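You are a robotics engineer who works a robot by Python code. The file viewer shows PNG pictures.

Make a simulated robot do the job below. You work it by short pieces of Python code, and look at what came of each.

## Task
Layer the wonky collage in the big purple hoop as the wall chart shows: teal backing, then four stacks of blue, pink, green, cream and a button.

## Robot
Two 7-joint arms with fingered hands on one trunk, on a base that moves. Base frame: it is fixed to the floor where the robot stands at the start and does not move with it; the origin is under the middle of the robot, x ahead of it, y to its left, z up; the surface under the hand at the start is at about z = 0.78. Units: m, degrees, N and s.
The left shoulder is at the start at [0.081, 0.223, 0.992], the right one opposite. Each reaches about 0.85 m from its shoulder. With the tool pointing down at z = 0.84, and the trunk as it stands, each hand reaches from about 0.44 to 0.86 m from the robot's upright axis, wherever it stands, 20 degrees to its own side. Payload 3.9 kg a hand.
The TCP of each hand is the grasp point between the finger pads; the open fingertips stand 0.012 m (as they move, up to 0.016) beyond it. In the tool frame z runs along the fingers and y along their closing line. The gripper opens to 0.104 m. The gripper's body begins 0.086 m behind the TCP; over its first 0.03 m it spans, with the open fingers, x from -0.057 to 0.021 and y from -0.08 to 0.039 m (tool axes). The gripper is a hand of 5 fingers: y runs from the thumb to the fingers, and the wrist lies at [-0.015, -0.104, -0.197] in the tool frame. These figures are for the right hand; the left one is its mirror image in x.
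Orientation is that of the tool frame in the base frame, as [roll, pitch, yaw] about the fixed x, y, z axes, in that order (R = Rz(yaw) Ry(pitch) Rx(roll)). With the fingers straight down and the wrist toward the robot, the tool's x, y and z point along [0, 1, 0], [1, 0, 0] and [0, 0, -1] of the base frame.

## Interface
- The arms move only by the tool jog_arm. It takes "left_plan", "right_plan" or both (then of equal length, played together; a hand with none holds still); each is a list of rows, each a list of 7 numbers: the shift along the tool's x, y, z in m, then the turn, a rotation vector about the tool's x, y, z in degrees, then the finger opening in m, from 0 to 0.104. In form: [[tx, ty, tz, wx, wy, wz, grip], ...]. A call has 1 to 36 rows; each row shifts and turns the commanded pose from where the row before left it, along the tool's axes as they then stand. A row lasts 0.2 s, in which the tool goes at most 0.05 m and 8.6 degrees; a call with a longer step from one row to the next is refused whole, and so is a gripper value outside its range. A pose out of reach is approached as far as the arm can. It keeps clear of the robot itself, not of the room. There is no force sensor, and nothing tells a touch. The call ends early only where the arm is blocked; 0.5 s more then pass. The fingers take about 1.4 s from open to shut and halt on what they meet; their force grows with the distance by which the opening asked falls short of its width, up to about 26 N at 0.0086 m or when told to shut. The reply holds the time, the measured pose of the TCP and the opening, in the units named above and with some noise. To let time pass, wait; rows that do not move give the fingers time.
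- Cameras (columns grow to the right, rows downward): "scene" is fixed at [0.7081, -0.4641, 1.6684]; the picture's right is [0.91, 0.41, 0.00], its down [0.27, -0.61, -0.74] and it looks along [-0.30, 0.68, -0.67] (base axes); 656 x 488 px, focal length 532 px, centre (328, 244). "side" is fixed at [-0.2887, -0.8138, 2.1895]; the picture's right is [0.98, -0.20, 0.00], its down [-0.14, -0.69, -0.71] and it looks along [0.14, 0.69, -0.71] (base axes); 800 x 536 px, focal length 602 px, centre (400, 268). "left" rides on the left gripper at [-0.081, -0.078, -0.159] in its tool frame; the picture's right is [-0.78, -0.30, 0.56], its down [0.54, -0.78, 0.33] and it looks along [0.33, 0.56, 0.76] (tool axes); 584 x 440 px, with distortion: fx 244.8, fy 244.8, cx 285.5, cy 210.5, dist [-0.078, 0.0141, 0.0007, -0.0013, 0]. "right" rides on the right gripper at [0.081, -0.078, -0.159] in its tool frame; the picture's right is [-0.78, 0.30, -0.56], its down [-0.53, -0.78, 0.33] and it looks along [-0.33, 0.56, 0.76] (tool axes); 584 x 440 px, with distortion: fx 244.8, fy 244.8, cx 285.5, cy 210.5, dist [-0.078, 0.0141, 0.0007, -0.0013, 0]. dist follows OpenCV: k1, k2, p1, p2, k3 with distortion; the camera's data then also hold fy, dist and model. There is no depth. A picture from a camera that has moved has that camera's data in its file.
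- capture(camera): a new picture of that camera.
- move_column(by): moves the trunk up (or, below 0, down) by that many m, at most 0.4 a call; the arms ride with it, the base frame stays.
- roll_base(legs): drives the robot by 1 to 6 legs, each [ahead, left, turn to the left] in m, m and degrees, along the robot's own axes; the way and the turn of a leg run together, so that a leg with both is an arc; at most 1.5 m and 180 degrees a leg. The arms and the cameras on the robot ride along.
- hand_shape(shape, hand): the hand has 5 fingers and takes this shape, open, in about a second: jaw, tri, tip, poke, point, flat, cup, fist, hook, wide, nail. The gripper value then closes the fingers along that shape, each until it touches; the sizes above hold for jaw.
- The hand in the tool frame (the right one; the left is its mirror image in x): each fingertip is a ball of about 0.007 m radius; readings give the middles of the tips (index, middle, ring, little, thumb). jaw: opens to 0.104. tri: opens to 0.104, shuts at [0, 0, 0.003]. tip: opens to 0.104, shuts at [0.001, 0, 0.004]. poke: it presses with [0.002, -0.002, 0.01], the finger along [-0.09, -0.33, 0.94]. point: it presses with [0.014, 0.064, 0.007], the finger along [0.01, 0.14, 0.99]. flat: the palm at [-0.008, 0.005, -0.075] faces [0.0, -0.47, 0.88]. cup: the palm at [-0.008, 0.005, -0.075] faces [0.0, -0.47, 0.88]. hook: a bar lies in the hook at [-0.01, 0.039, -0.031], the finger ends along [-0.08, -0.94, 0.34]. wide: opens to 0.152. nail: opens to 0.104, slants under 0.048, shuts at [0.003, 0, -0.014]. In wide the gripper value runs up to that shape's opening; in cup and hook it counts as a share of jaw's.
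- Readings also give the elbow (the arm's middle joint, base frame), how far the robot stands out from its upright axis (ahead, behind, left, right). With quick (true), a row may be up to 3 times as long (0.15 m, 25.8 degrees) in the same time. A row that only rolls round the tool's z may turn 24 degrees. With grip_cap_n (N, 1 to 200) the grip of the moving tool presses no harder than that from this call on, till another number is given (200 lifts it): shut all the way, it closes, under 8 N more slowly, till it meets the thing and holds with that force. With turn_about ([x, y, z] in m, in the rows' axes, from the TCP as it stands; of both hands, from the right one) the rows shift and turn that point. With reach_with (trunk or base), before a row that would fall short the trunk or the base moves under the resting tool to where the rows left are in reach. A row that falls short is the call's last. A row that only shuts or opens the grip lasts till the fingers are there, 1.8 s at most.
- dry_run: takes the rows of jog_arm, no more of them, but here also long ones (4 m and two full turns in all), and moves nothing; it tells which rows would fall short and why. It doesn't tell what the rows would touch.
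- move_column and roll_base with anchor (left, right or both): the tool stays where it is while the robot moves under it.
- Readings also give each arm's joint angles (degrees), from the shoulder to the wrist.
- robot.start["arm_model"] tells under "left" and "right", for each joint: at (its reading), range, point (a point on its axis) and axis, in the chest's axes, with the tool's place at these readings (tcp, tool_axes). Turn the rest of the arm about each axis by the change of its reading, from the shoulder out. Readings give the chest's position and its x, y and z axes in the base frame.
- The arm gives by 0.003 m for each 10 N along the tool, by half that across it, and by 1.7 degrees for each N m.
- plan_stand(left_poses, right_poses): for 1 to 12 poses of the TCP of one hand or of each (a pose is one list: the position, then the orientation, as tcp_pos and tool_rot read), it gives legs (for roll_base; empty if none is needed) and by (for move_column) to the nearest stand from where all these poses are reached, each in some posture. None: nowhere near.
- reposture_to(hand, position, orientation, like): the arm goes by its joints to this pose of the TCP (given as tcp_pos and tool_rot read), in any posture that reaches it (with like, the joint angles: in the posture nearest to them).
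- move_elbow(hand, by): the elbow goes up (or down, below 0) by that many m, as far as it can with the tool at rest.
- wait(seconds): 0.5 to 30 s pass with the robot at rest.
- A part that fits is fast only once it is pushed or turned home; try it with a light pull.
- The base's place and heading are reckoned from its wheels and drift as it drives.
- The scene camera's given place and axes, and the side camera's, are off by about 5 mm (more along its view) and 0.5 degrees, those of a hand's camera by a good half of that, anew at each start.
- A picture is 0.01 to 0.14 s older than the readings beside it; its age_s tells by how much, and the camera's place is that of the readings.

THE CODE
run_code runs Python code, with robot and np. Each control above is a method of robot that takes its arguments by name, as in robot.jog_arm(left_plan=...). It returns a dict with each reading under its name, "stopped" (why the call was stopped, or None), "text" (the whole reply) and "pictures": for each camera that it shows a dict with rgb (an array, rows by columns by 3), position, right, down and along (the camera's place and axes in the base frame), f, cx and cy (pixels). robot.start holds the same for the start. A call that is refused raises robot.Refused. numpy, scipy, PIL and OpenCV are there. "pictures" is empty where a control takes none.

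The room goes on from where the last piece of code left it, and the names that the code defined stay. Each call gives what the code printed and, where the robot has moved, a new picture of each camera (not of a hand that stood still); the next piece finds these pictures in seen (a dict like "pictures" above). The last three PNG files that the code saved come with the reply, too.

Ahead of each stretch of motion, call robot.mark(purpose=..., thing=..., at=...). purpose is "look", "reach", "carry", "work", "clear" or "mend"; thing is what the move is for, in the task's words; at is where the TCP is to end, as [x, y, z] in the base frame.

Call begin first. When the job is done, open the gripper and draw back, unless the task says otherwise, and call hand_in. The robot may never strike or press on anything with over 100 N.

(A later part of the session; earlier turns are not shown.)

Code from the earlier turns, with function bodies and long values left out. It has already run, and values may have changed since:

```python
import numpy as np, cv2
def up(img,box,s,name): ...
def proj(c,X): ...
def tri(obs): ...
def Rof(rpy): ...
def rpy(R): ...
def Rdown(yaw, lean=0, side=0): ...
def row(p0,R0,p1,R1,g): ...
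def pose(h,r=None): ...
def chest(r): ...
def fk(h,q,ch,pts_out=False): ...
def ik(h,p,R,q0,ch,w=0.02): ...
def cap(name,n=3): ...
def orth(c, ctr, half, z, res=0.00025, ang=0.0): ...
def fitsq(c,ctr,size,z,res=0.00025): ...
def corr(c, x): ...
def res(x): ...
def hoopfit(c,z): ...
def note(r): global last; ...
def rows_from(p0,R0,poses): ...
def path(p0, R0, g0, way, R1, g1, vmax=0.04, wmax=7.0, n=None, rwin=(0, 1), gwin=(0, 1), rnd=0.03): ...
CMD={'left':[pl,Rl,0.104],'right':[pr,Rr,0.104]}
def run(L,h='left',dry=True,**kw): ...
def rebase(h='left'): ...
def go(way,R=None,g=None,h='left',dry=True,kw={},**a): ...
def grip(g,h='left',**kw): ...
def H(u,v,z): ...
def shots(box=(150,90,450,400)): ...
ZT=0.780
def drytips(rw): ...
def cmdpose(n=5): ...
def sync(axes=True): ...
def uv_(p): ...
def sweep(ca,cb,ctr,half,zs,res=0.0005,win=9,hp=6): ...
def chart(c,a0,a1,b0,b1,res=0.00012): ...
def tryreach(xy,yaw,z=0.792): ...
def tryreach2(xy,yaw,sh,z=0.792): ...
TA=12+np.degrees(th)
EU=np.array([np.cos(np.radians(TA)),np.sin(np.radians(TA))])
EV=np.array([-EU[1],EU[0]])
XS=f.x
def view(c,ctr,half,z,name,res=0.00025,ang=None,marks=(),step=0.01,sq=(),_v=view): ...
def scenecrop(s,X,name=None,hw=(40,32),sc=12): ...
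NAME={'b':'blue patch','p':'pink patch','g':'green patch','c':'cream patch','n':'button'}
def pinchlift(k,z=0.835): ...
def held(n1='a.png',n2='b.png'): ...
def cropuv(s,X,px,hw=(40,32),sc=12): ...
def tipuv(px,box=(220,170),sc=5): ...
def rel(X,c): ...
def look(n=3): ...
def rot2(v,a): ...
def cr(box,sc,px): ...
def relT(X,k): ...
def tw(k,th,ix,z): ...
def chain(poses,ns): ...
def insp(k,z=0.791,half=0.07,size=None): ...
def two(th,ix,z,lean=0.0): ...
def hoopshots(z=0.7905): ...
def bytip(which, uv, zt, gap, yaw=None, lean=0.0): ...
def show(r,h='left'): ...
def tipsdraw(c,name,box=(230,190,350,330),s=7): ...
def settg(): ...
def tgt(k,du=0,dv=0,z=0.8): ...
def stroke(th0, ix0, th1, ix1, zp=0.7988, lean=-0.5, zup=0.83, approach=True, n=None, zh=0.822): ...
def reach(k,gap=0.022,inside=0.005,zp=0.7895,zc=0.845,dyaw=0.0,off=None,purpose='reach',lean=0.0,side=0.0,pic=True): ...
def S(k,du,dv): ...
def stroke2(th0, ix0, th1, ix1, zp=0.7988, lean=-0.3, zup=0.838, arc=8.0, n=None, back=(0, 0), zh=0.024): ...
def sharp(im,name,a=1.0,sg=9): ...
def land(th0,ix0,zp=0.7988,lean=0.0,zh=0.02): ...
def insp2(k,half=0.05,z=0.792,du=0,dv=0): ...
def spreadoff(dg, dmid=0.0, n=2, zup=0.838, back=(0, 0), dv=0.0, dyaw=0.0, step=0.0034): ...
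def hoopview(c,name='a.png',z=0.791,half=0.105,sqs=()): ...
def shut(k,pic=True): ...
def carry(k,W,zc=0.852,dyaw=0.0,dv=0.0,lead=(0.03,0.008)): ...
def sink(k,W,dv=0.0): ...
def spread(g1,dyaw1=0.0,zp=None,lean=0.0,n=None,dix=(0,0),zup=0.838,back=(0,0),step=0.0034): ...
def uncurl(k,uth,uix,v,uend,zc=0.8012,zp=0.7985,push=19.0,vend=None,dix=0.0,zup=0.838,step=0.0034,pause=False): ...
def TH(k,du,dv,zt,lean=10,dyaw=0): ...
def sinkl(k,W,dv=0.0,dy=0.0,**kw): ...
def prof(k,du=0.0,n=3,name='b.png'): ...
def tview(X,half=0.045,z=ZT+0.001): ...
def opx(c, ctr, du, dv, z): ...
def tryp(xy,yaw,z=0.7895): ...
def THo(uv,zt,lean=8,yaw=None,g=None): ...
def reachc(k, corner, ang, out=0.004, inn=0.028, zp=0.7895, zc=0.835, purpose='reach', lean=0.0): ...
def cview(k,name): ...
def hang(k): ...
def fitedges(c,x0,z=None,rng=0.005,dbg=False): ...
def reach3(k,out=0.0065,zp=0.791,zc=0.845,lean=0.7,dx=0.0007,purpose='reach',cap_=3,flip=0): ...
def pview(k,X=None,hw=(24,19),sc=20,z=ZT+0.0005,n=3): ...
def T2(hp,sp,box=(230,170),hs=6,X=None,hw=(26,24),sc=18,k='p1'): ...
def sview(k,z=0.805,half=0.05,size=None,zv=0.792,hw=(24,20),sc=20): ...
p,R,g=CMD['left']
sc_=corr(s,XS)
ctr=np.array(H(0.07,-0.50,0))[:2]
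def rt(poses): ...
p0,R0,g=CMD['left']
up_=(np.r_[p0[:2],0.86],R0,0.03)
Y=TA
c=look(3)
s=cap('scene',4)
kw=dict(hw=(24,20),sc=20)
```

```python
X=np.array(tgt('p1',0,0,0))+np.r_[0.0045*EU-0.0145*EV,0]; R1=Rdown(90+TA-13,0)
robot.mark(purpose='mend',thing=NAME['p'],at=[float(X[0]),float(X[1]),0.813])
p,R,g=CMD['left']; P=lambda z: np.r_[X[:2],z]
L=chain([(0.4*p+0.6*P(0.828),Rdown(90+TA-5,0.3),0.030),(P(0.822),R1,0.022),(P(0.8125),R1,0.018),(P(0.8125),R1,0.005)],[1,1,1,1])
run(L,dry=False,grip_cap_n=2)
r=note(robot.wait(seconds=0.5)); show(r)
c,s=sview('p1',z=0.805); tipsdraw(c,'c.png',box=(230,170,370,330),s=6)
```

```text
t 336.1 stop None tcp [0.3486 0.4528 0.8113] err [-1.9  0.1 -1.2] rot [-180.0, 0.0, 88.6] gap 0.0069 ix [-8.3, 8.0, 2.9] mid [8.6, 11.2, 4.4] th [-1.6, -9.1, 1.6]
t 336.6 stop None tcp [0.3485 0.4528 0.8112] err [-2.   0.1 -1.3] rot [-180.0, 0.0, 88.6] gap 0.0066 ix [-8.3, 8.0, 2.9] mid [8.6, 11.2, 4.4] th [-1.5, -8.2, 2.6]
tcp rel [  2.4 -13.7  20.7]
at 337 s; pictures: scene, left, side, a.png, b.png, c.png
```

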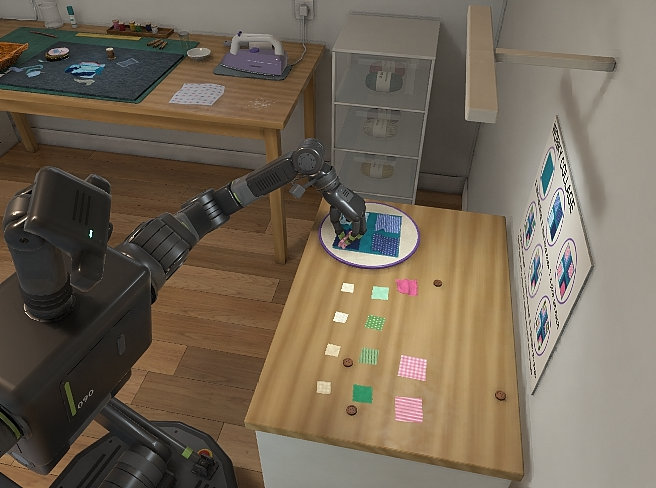

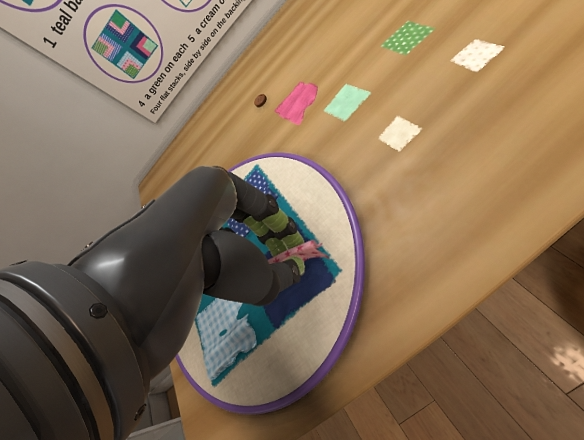

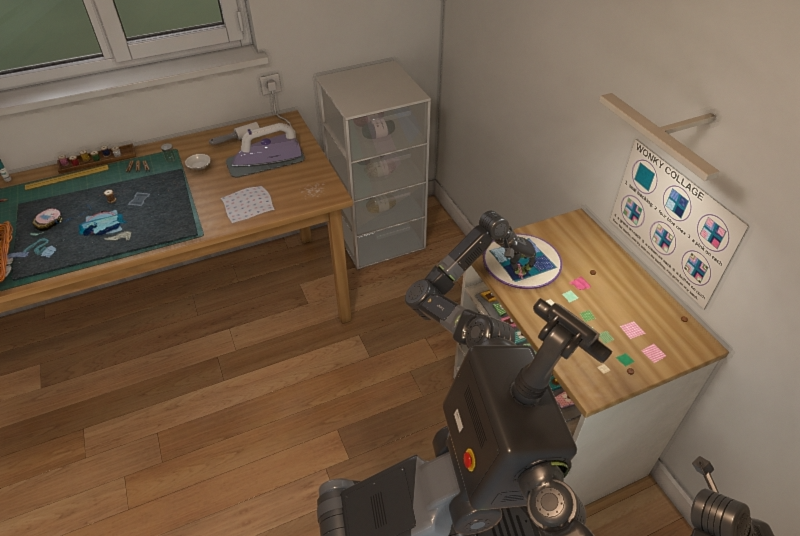

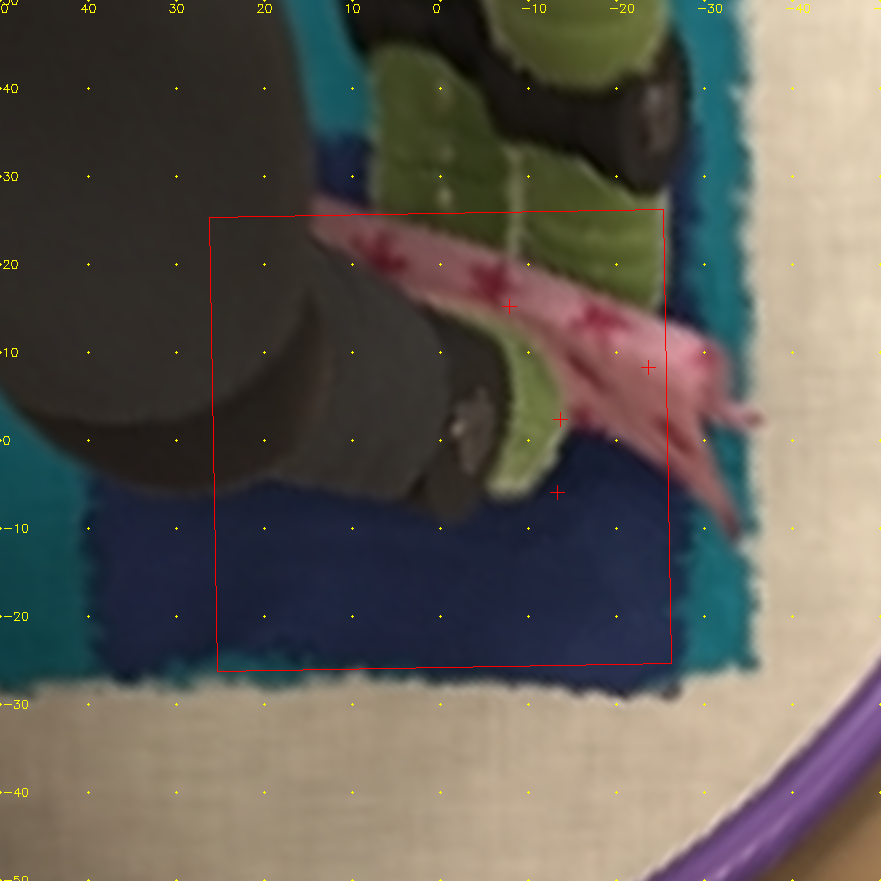

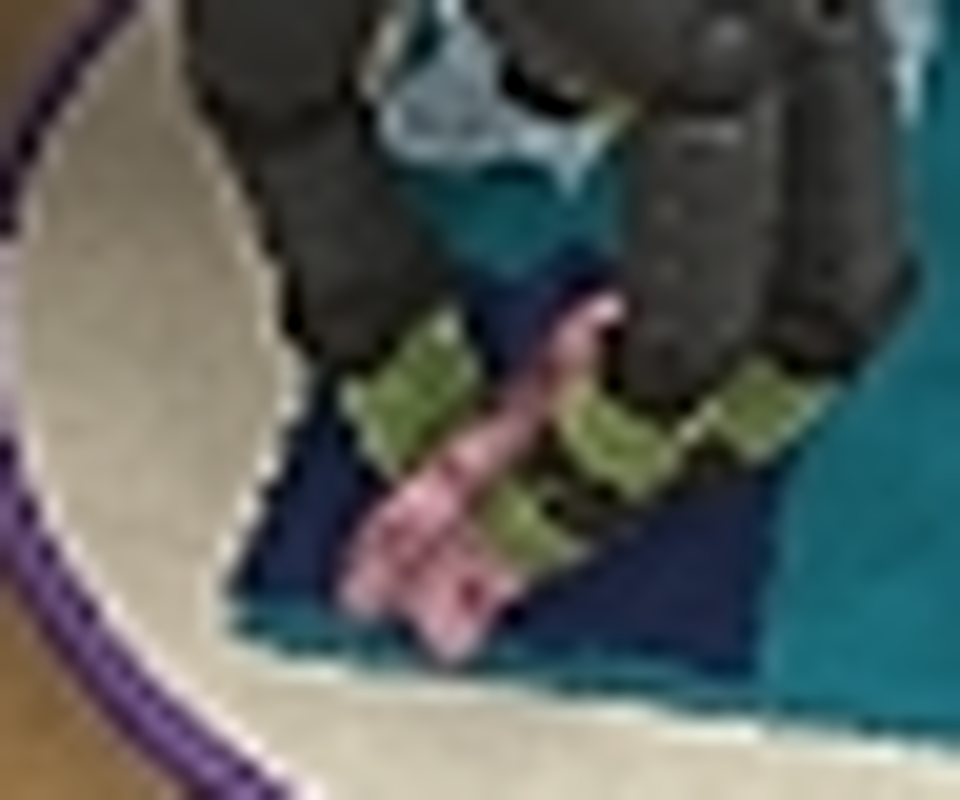

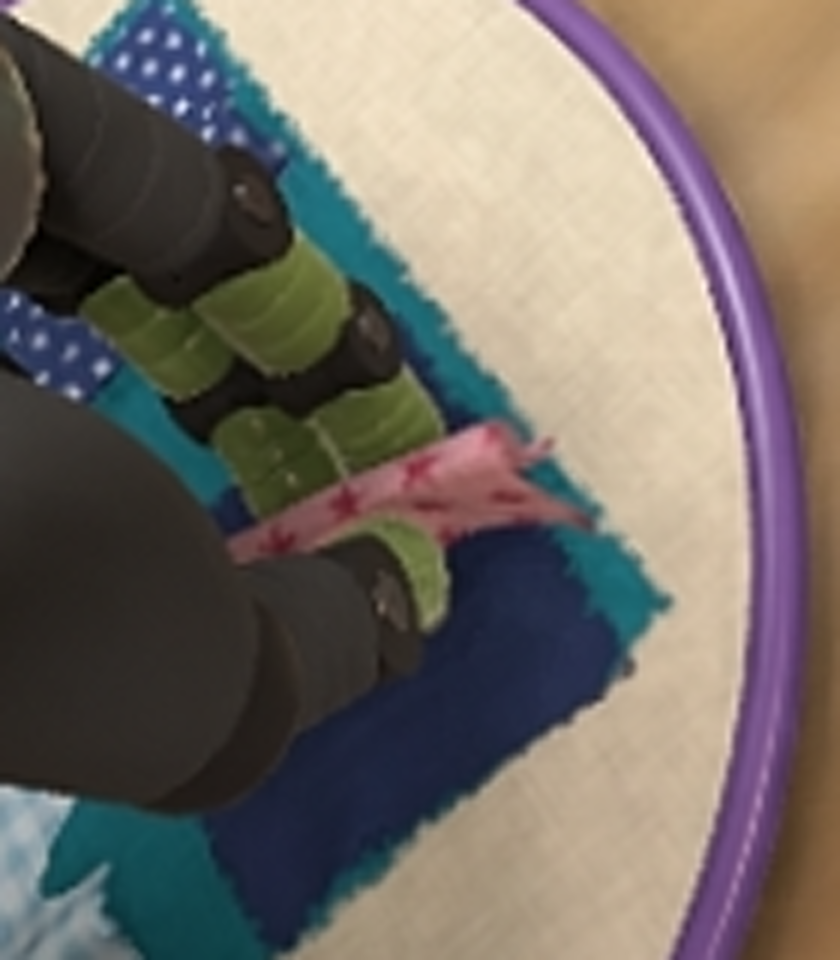

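```python
p,R,g=CMD['left']; R1=Rdown(90+TA+6,0); A=np.array(H(0.150,-0.245,0.7998))
robot.mark(purpose='mend',thing=NAME['p'],at=[float(v) for v in A])
L=path(p,R,g,[[p[0],p[1],0.842],[A[0]-0.01,A[1]+0.008,0.835],A+[0,0,0.004]],R1,g,rwin=(0.1,0.8),vmax=0.04)
L+=[(A,R1,g),(A,R1,0.016),(A+[0,0,0.008],R1,0.016),(A+[0,0,0.02],R1,0.012)]
run(L)
def tv(X,half=0.045,z=ZT+0.001,zs=0.79,hw=(22,18),sc=22,sq=()):
    c=look(3); s=cap('scene',4)
    view(c,X,half,z,'a.png',res=half/440,sq=sq,marks=[c['tcp']]+[c['tcp']+c['R']@c['tips'][i] for i in (0,4)])
    scenecrop(s,np.r_[X[:2],zs],'b.png',hw=hw,sc=sc); print('tcp uv',uv_(c['tcp']),round(c['tcp'][2],4)); return c,s
c,s=tv(A); tipsdraw(c,'c.png',box=(230,170,370,330),s=6)
```

```text
t 340.7 stop None tcp [0.5836 0.3149 0.8187] err [ 0.6  0.3 -1.1] rot [-179.9, 0.1, 107.6] gap 0.0117 ix [-8.8, 12.2, 3.8] mid [9.0, 13.2, 4.0] th [0.6, -13.6, 3.0]
tcp uv [ 149.1 -244. ] 0.8188
at 341 s; pictures: scene, left, side, a.png, b.png, c.png
```

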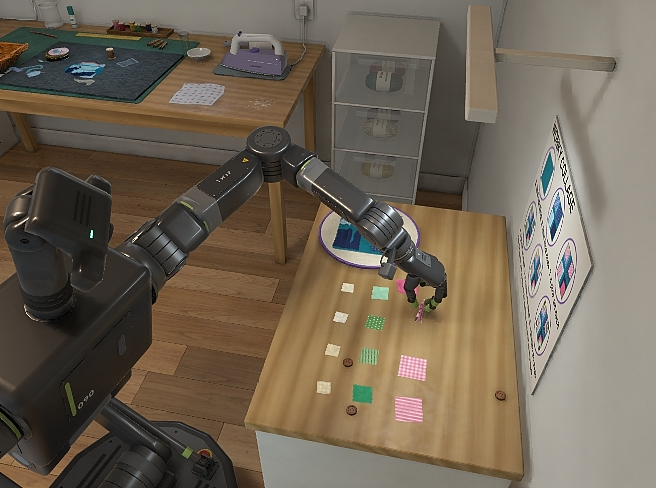

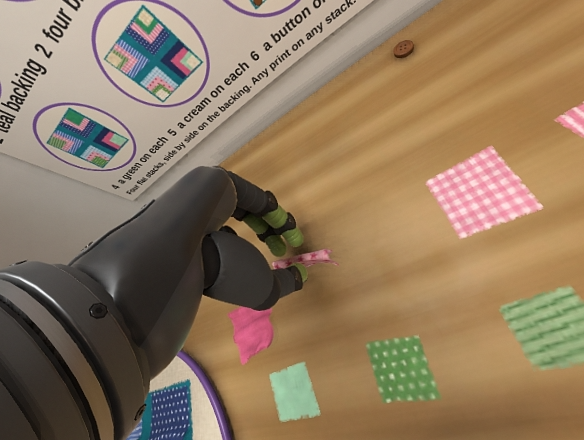

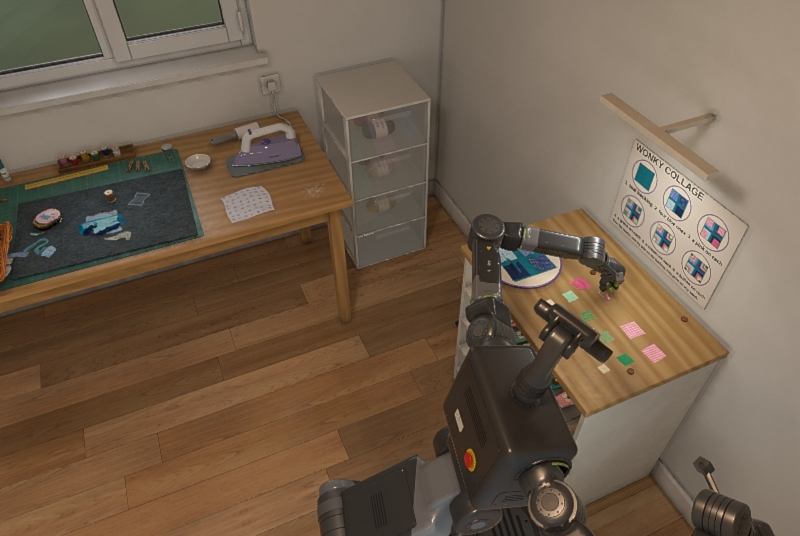

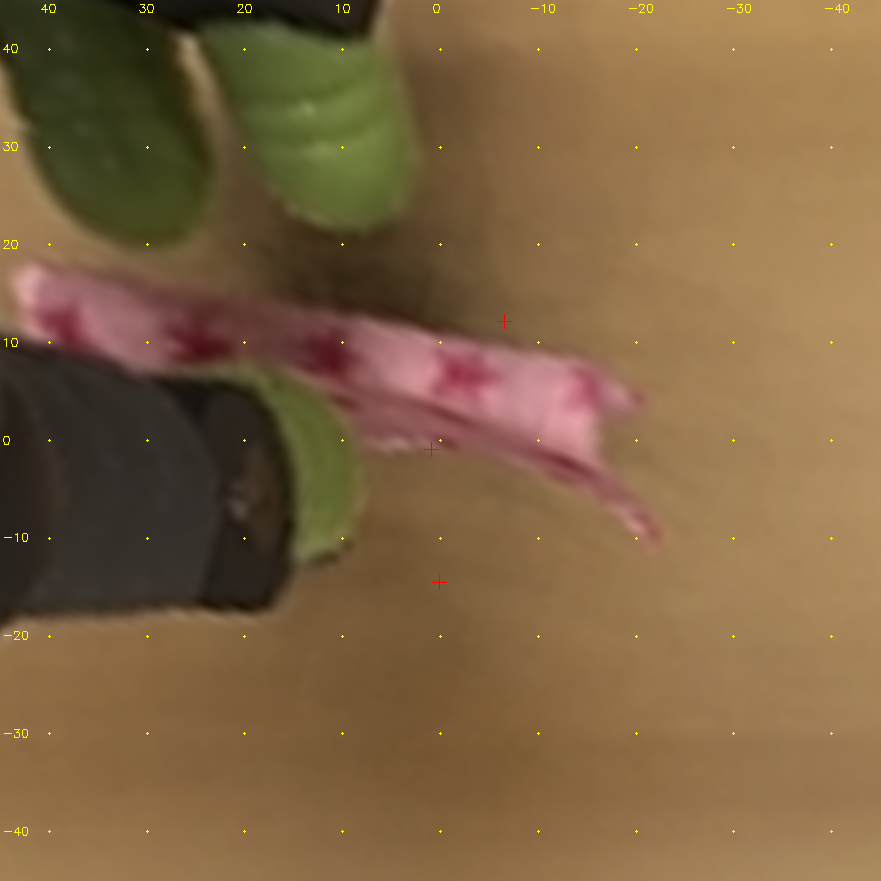

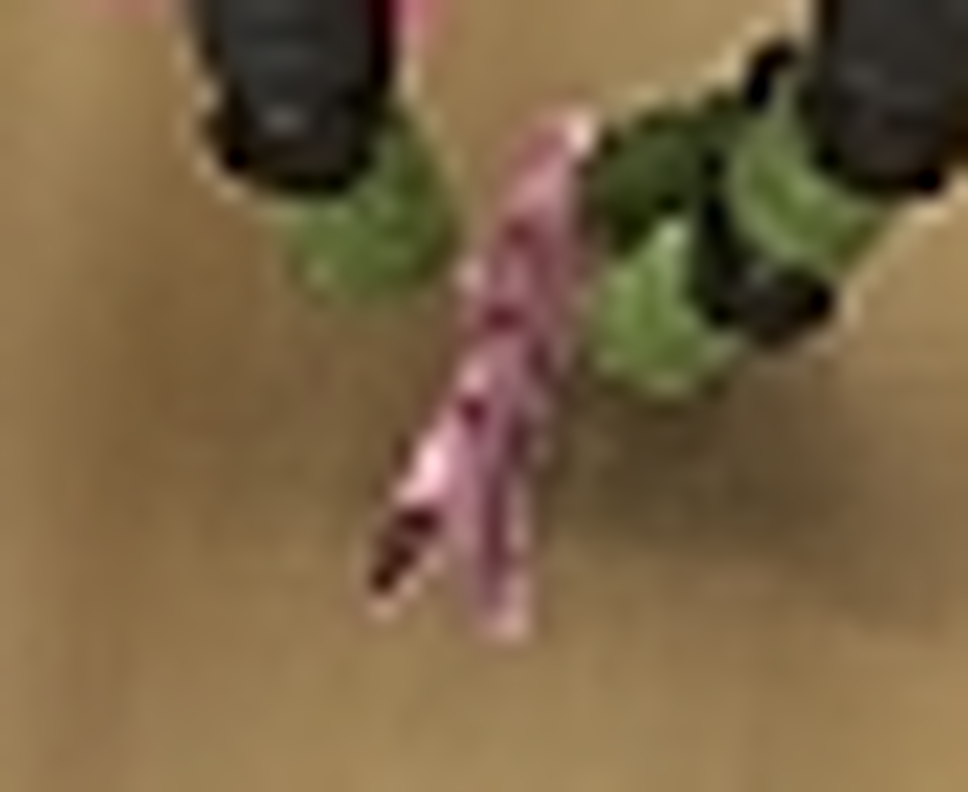

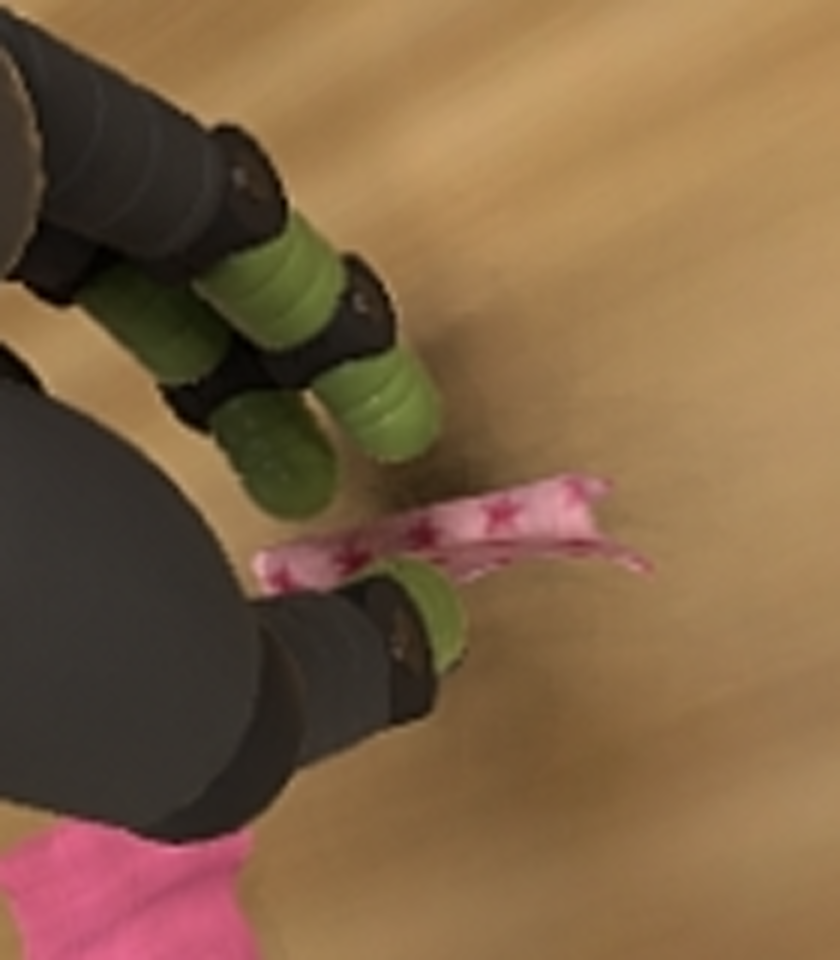

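```python
c=look(6); s=cap('scene',10); sd=cap('side',10); Xc=np.r_[A[:2],0.79]; kw=dict(hw=(22,18),sc=22)
def T3(hp,sp,box=(230,170),hs=6,hw=(22,18),sc=22,X=None):
    X=Xc if X is None else X
    P,e=tri([(c,tipuv(hp,box,hs)),(corr(s,XS),cropuv(s,X,sp,hw,sc))])
    return uv_(P),round((P[2]-ZT)*1000,1),e
print('crest left',T3((258,560),(580,125)))
print('crest right',T3((588,500),(440,490)))
print('near-right',T3((650,570),(380,605)))
print('far-right',T3((610,487),(505,632)))
print('star',T3((500,515),(470,410)))
uv=proj(sd,Xc).round().astype(int); up(sd['rgb'],(uv[0]-18,uv[1]-16,uv[0]+18,uv[1]+14),26,'c.png')
sharp(scenecrop(s,Xc,None,hw=(14,16),sc=28),'b.png',a=1.0,sg=25)
tipsdraw(c,'a.png',box=(260,230,350,290),s=11)
```

```text
crest left (array([ 155.3, -219.8]), np.float64(26.8), [array([0.2, 0.1]), array([ 0.1, -0.1])])
crest right (array([ 145.2, -269.3]), np.float64(24.5), [array([-0.9, -0.6]), array([-0.3,  0.2])])
near-right (array([ 140.9, -266.7]), np.float64(2.8), [array([-1.5, -1.4]), array([-0.7,  0.3])])
far-right (array([ 154.3, -264.7]), np.float64(0.5), [array([-0.6, -0.4]), array([-0.2,  0.1])])
star (array([ 147.9, -256.9]), np.float64(23.6), [array([-0., -0.]), array([0., 0.])])
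at 341 s; pictures: c.png, b.png, a.png
```

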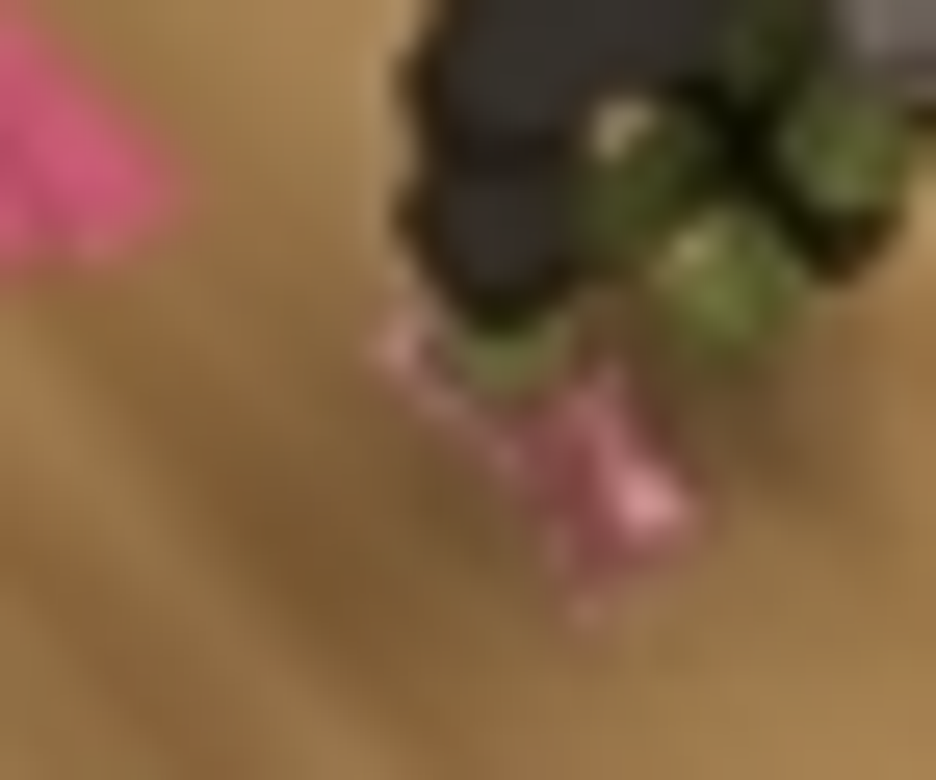

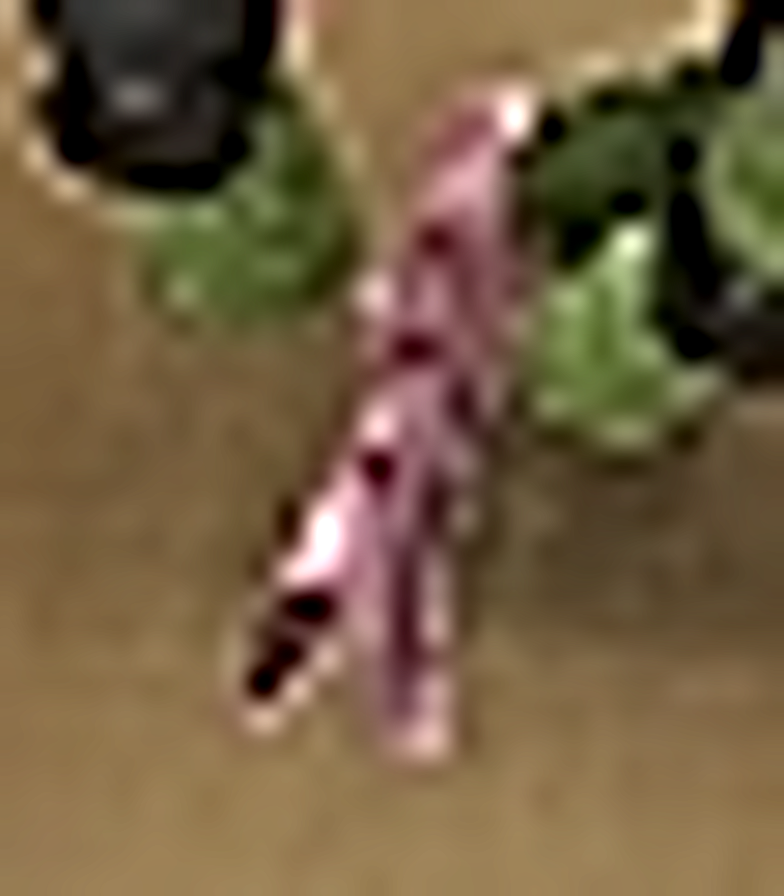

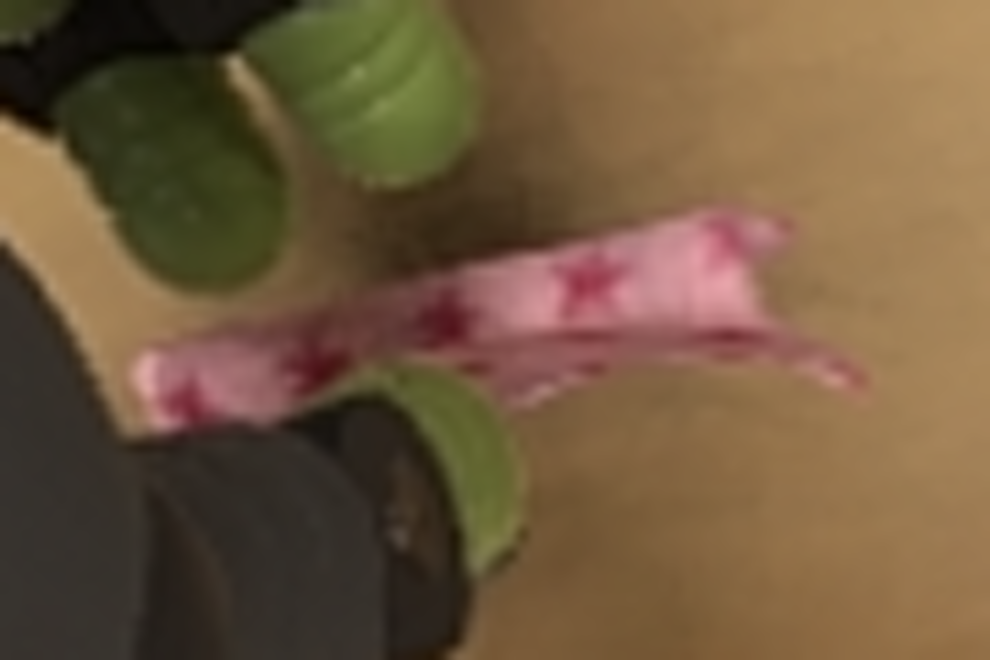

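```python
e=np.array([-10.1,-49.5]); e/=np.linalg.norm(e); C0=np.array([150.3,-244.5])+5*e
R1=Rdown(90+TA-11.5,0); PP=lambda d,z: np.array(H(*((C0+d*e)/1000),z))
robot.mark(purpose='mend',thing=NAME['p'],at=[float(v) for v in PP(40,0.806)])
p,R,g=CMD['left']
L=chain([(PP(-3,0.823),Rdown(90+TA-2,0),0.006),(PP(-1,0.822),Rdown(90+TA-9,0),0.001),(PP(0,0.819),R1,0.001)],[1,1,1])
L+=[(PP(d,z),R1,0.001) for d,z in [(1,0.8160),(6,0.8145),(14,0.8132),(23,0.8115),(32,0.8093),(40,0.8065)]]
run(L,grip_cap_n=1)
A=PP(40,0.79); c,s=tv(A); tipsdraw(c,'c.png',box=(230,170,370,330),s=6)
```

```text
t 343.6 stop None tcp [0.5826 0.2711 0.8059] err [-0.7  0.9 -0.6] rot [-179.9, 0.0, 90.0] gap 0.0 ix [-8.7, 3.7, 3.7] mid [7.8, 5.5, 4.4] th [-0.1, -4.7, 3.1]
tcp uv [ 141.2 -287.7] 0.8059
at 344 s; pictures: scene, left, side, a.png, b.png, c.png
```

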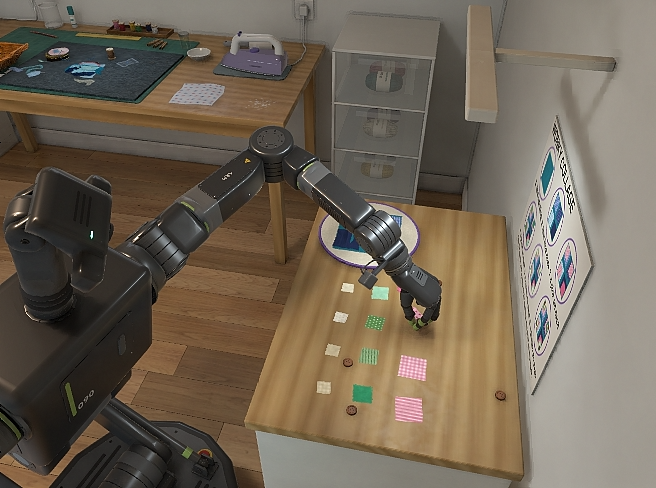

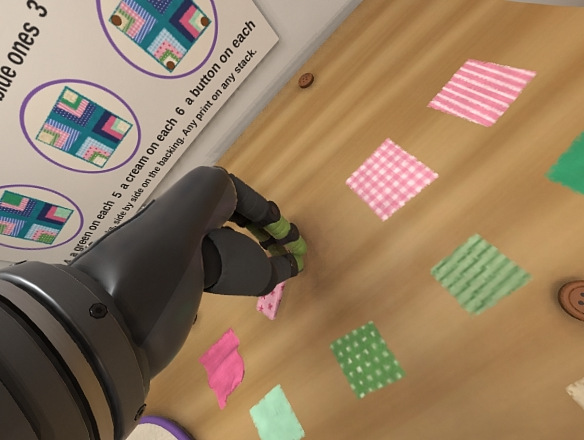

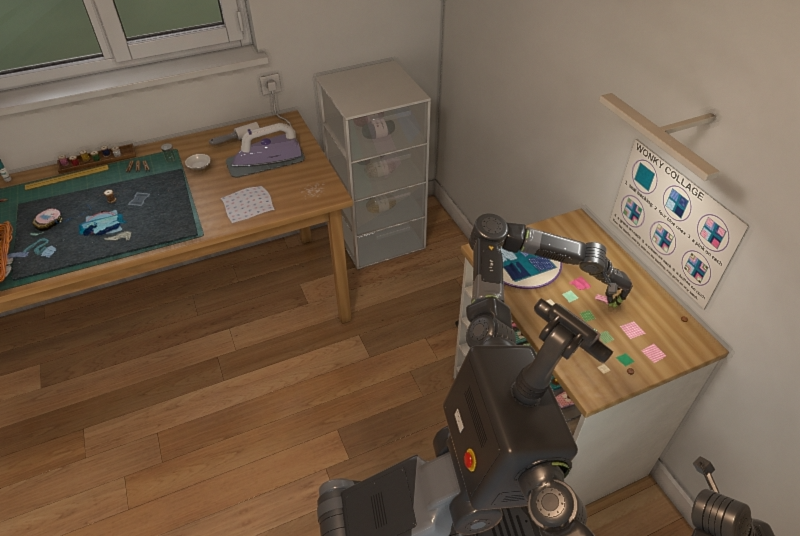

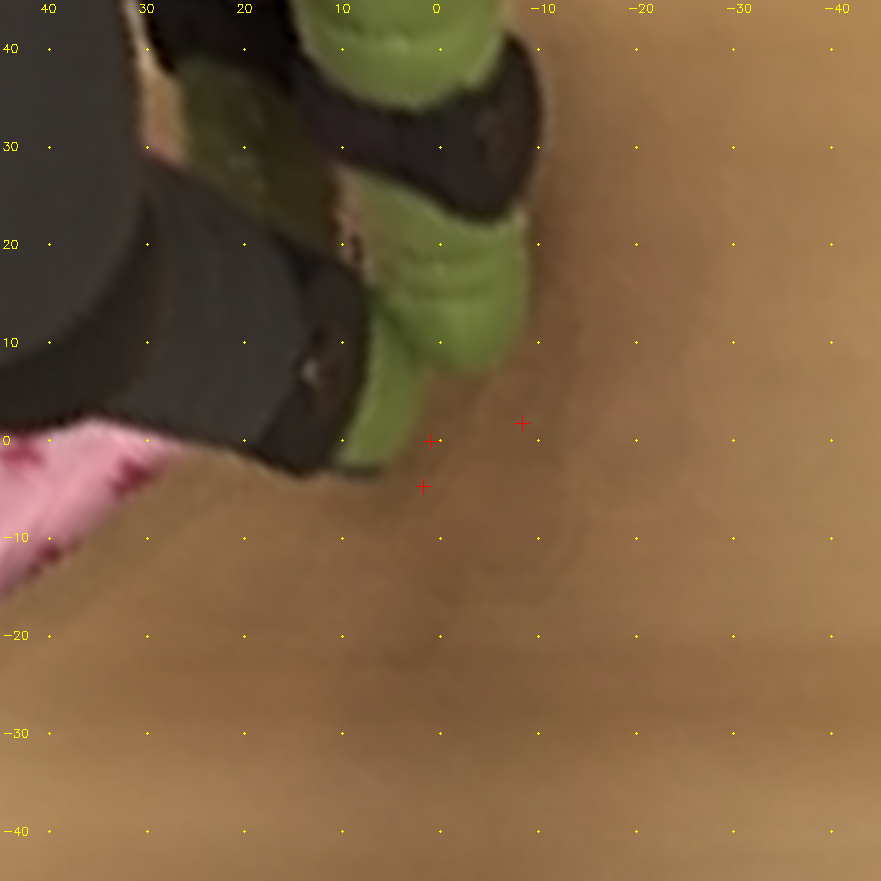

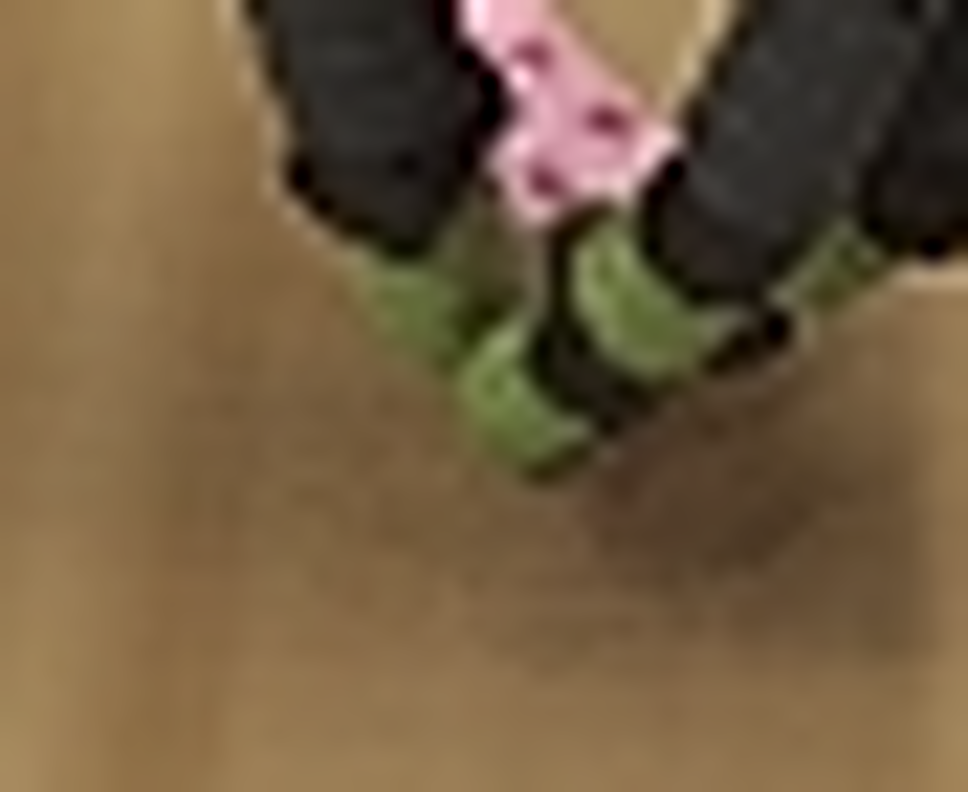

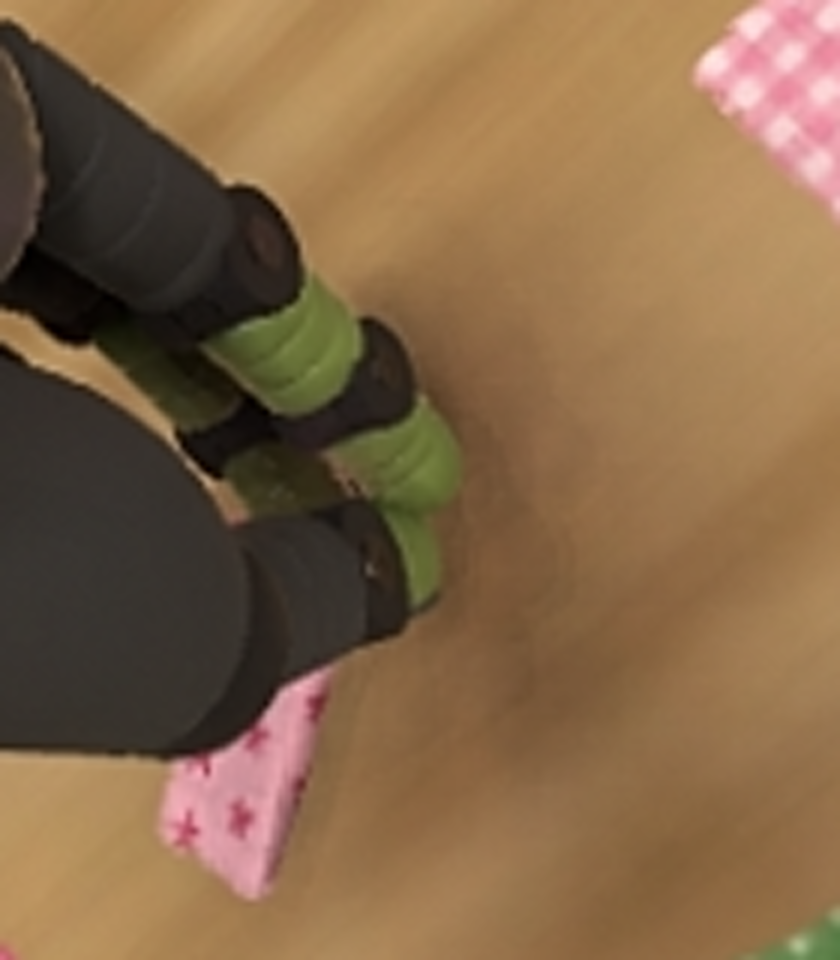

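```python
A=np.array(H(0.145,-0.245,0.785)); c=look(4); s=cap('scene',8); sd=cap('side',8)
view(c,A,0.05,ZT+0.004,'a.png',res=0.05/440,marks=[c['tcp']])
scenecrop(s,A,'b.png',hw=(22,18),sc=22)
uv=proj(sd,A).round().astype(int); up(sd['rgb'],(uv[0]-18,uv[1]-16,uv[0]+18,uv[1]+14),26,'c.png')
```

```text
at 344 s; pictures: a.png, b.png, c.png
```

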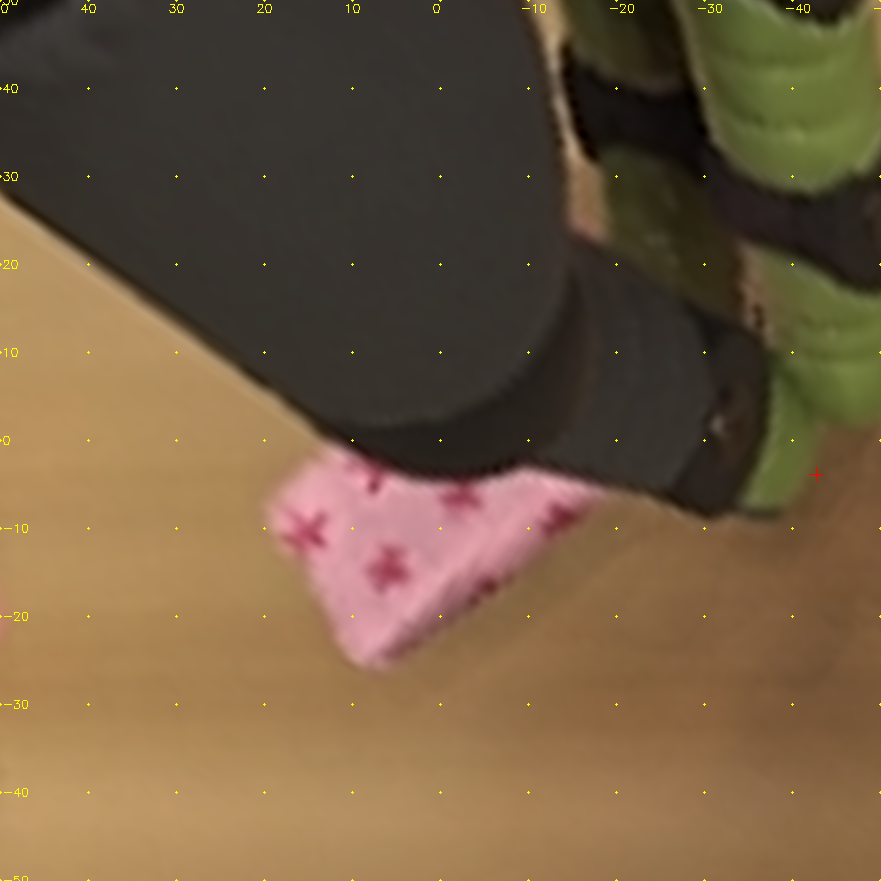

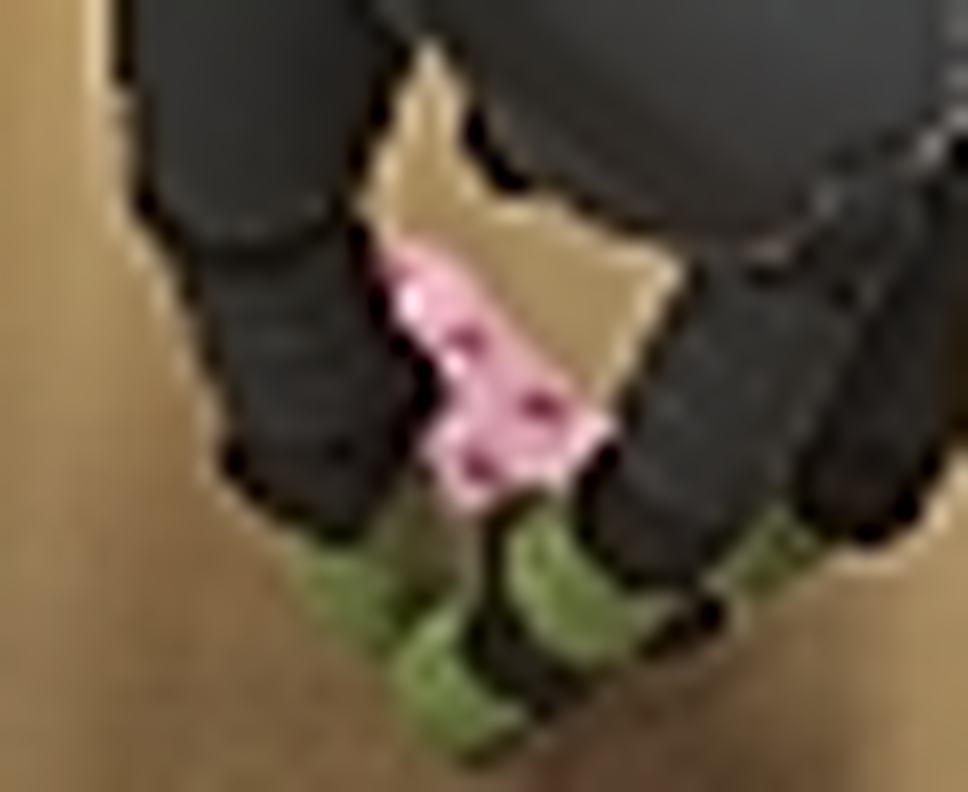

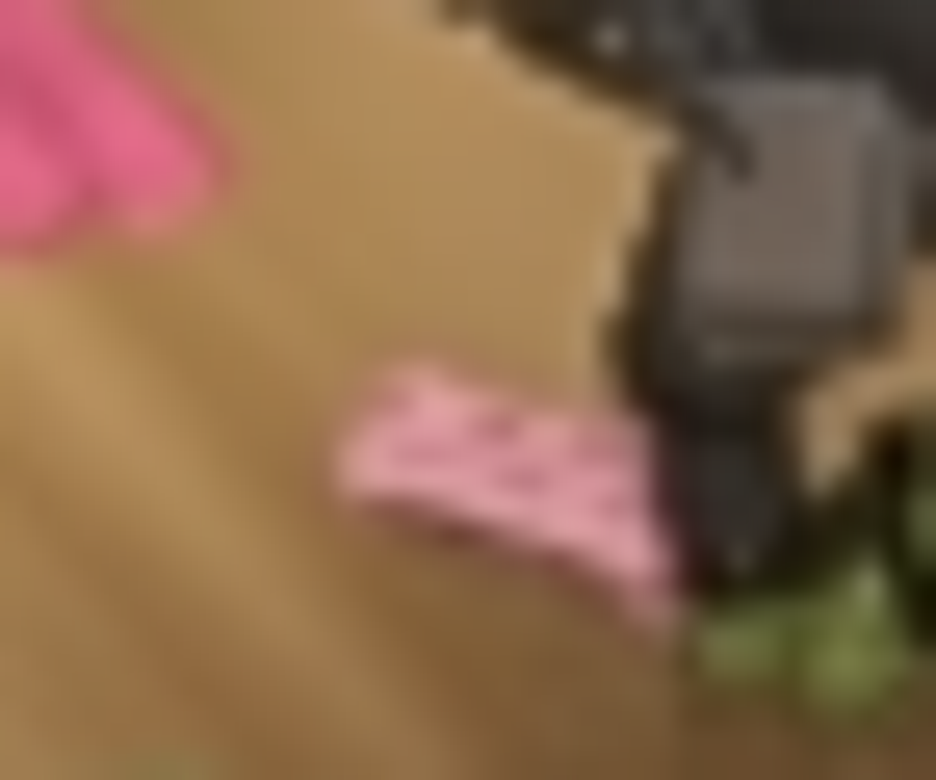

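```python
def TP(uv,zc,yaw,lean,g):
    R=Rdown(yaw,lean); t=np.array([0,-(g+0.0145)/2-0.0005,0.003])
    return np.array(H(uv[0]/1000,uv[1]/1000,zc))-R@t,R,g
p0,R0,g=CMD['left']; up_=(np.r_[p0[:2],0.84],R0,0.02)
for u in (150,135,120,100):
    for ln in (-36,-42,-48):
        P=[up_,TP((150,-488),0.83,19,5,0.02),TP((150,-488),0.788,19,5,0.02),TP((u,-538),0.788,12.6,5,0.02)]+[TP((u,-538-22*t),0.788,12.6,5+(ln-5)*t,0.02) for t in (0.25,0.5,0.75,1)]+[TP((u,-560),0.788,12.6,ln,0.0),TP((u,-540),0.84,12.6,ln,0.0)]
        print(u,ln,rt(P)[:170])
```

```text
150 -36 left hand would fall short: row 6, 7, 8, 9, 10 (row 6: joint 1, 2 at its end (1 is at the shoulder); short by 0.004 m and 5.0 degrees; another posture of the arm reaches 
150 -42 left hand would fall short: row 6, 7, 8, 9, 10 (row 6: joint 1, 2 at its end (1 is at the shoulder); short by 0.005 m and 7.0 degrees; another posture of the arm reaches 
150 -48 left hand would fall short: row 6, 7, 8, 9, 10 (row 6: joint 1, 2 at its end (1 is at the shoulder); short by 0.006 m and 11.0 degrees; another posture of the arm reaches
135 -36 left hand would fall short: row 7, 8, 9, 10 (row 7: joint 1, 2 at its end (1 is at the shoulder); short by 0.008 m and 12.0 degrees; another posture of the arm reaches th
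135 -42 left hand would fall short: row 6, 7, 8, 9, 10 (row 6: joint 1, 2 at its end (1 is at the shoulder); short by 0.003 m and 5.0 degrees; another posture of the arm reaches 
135 -48 left hand would fall short: row 6, 7, 8, 9, 10 (row 6: joint 1, 2 at its end (1 is at the shoulder); short by 0.005 m and 7.0 degrees; another posture of the arm reaches 
120 -36 left hand would fall short: row 7, 8, 9, 10 (row 7: joint 1, 2 at its end (1 is at the shoulder); short by 0.006 m and 9.0 degrees; another posture of the arm reaches the
120 -42 left hand would fall short: row 7, 8, 9, 10 (row 7: joint 1, 2 at its end (1 is at the shoulder); short by 0.008 m and 13.0 degrees; another posture of the arm reaches th
120 -48 left hand would fall short: row 6, 7, 8, 9, 10 (row 6: joint 1, 2 at its end (1 is at the shoulder); short by 0.003 m and 4.0 degrees; another posture of the arm reaches 
100 -36 left hand would fall short: row 7, 8, 9, 10 (row 7: joint 1, 2 at its end (1 is at the shoulder); short by 0.005 m and 6.0 degrees; another posture of the arm reaches the
100 -42 left hand would fall short: row 7, 8, 9, 10 (row 7: joint 1, 2 at its end (1 is at the shoulder); short by 0.006 m and 10.0 degrees; another posture of the arm reaches th
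100 -48 left hand would fall short: row 7, 8, 9, 10 (row 7: joint 1, 2 at its end (1 is at the shoulder); short by 0.008 m and 14.0 degrees; another posture of the arm reaches th
at 344 s; pictures: scene, side
```

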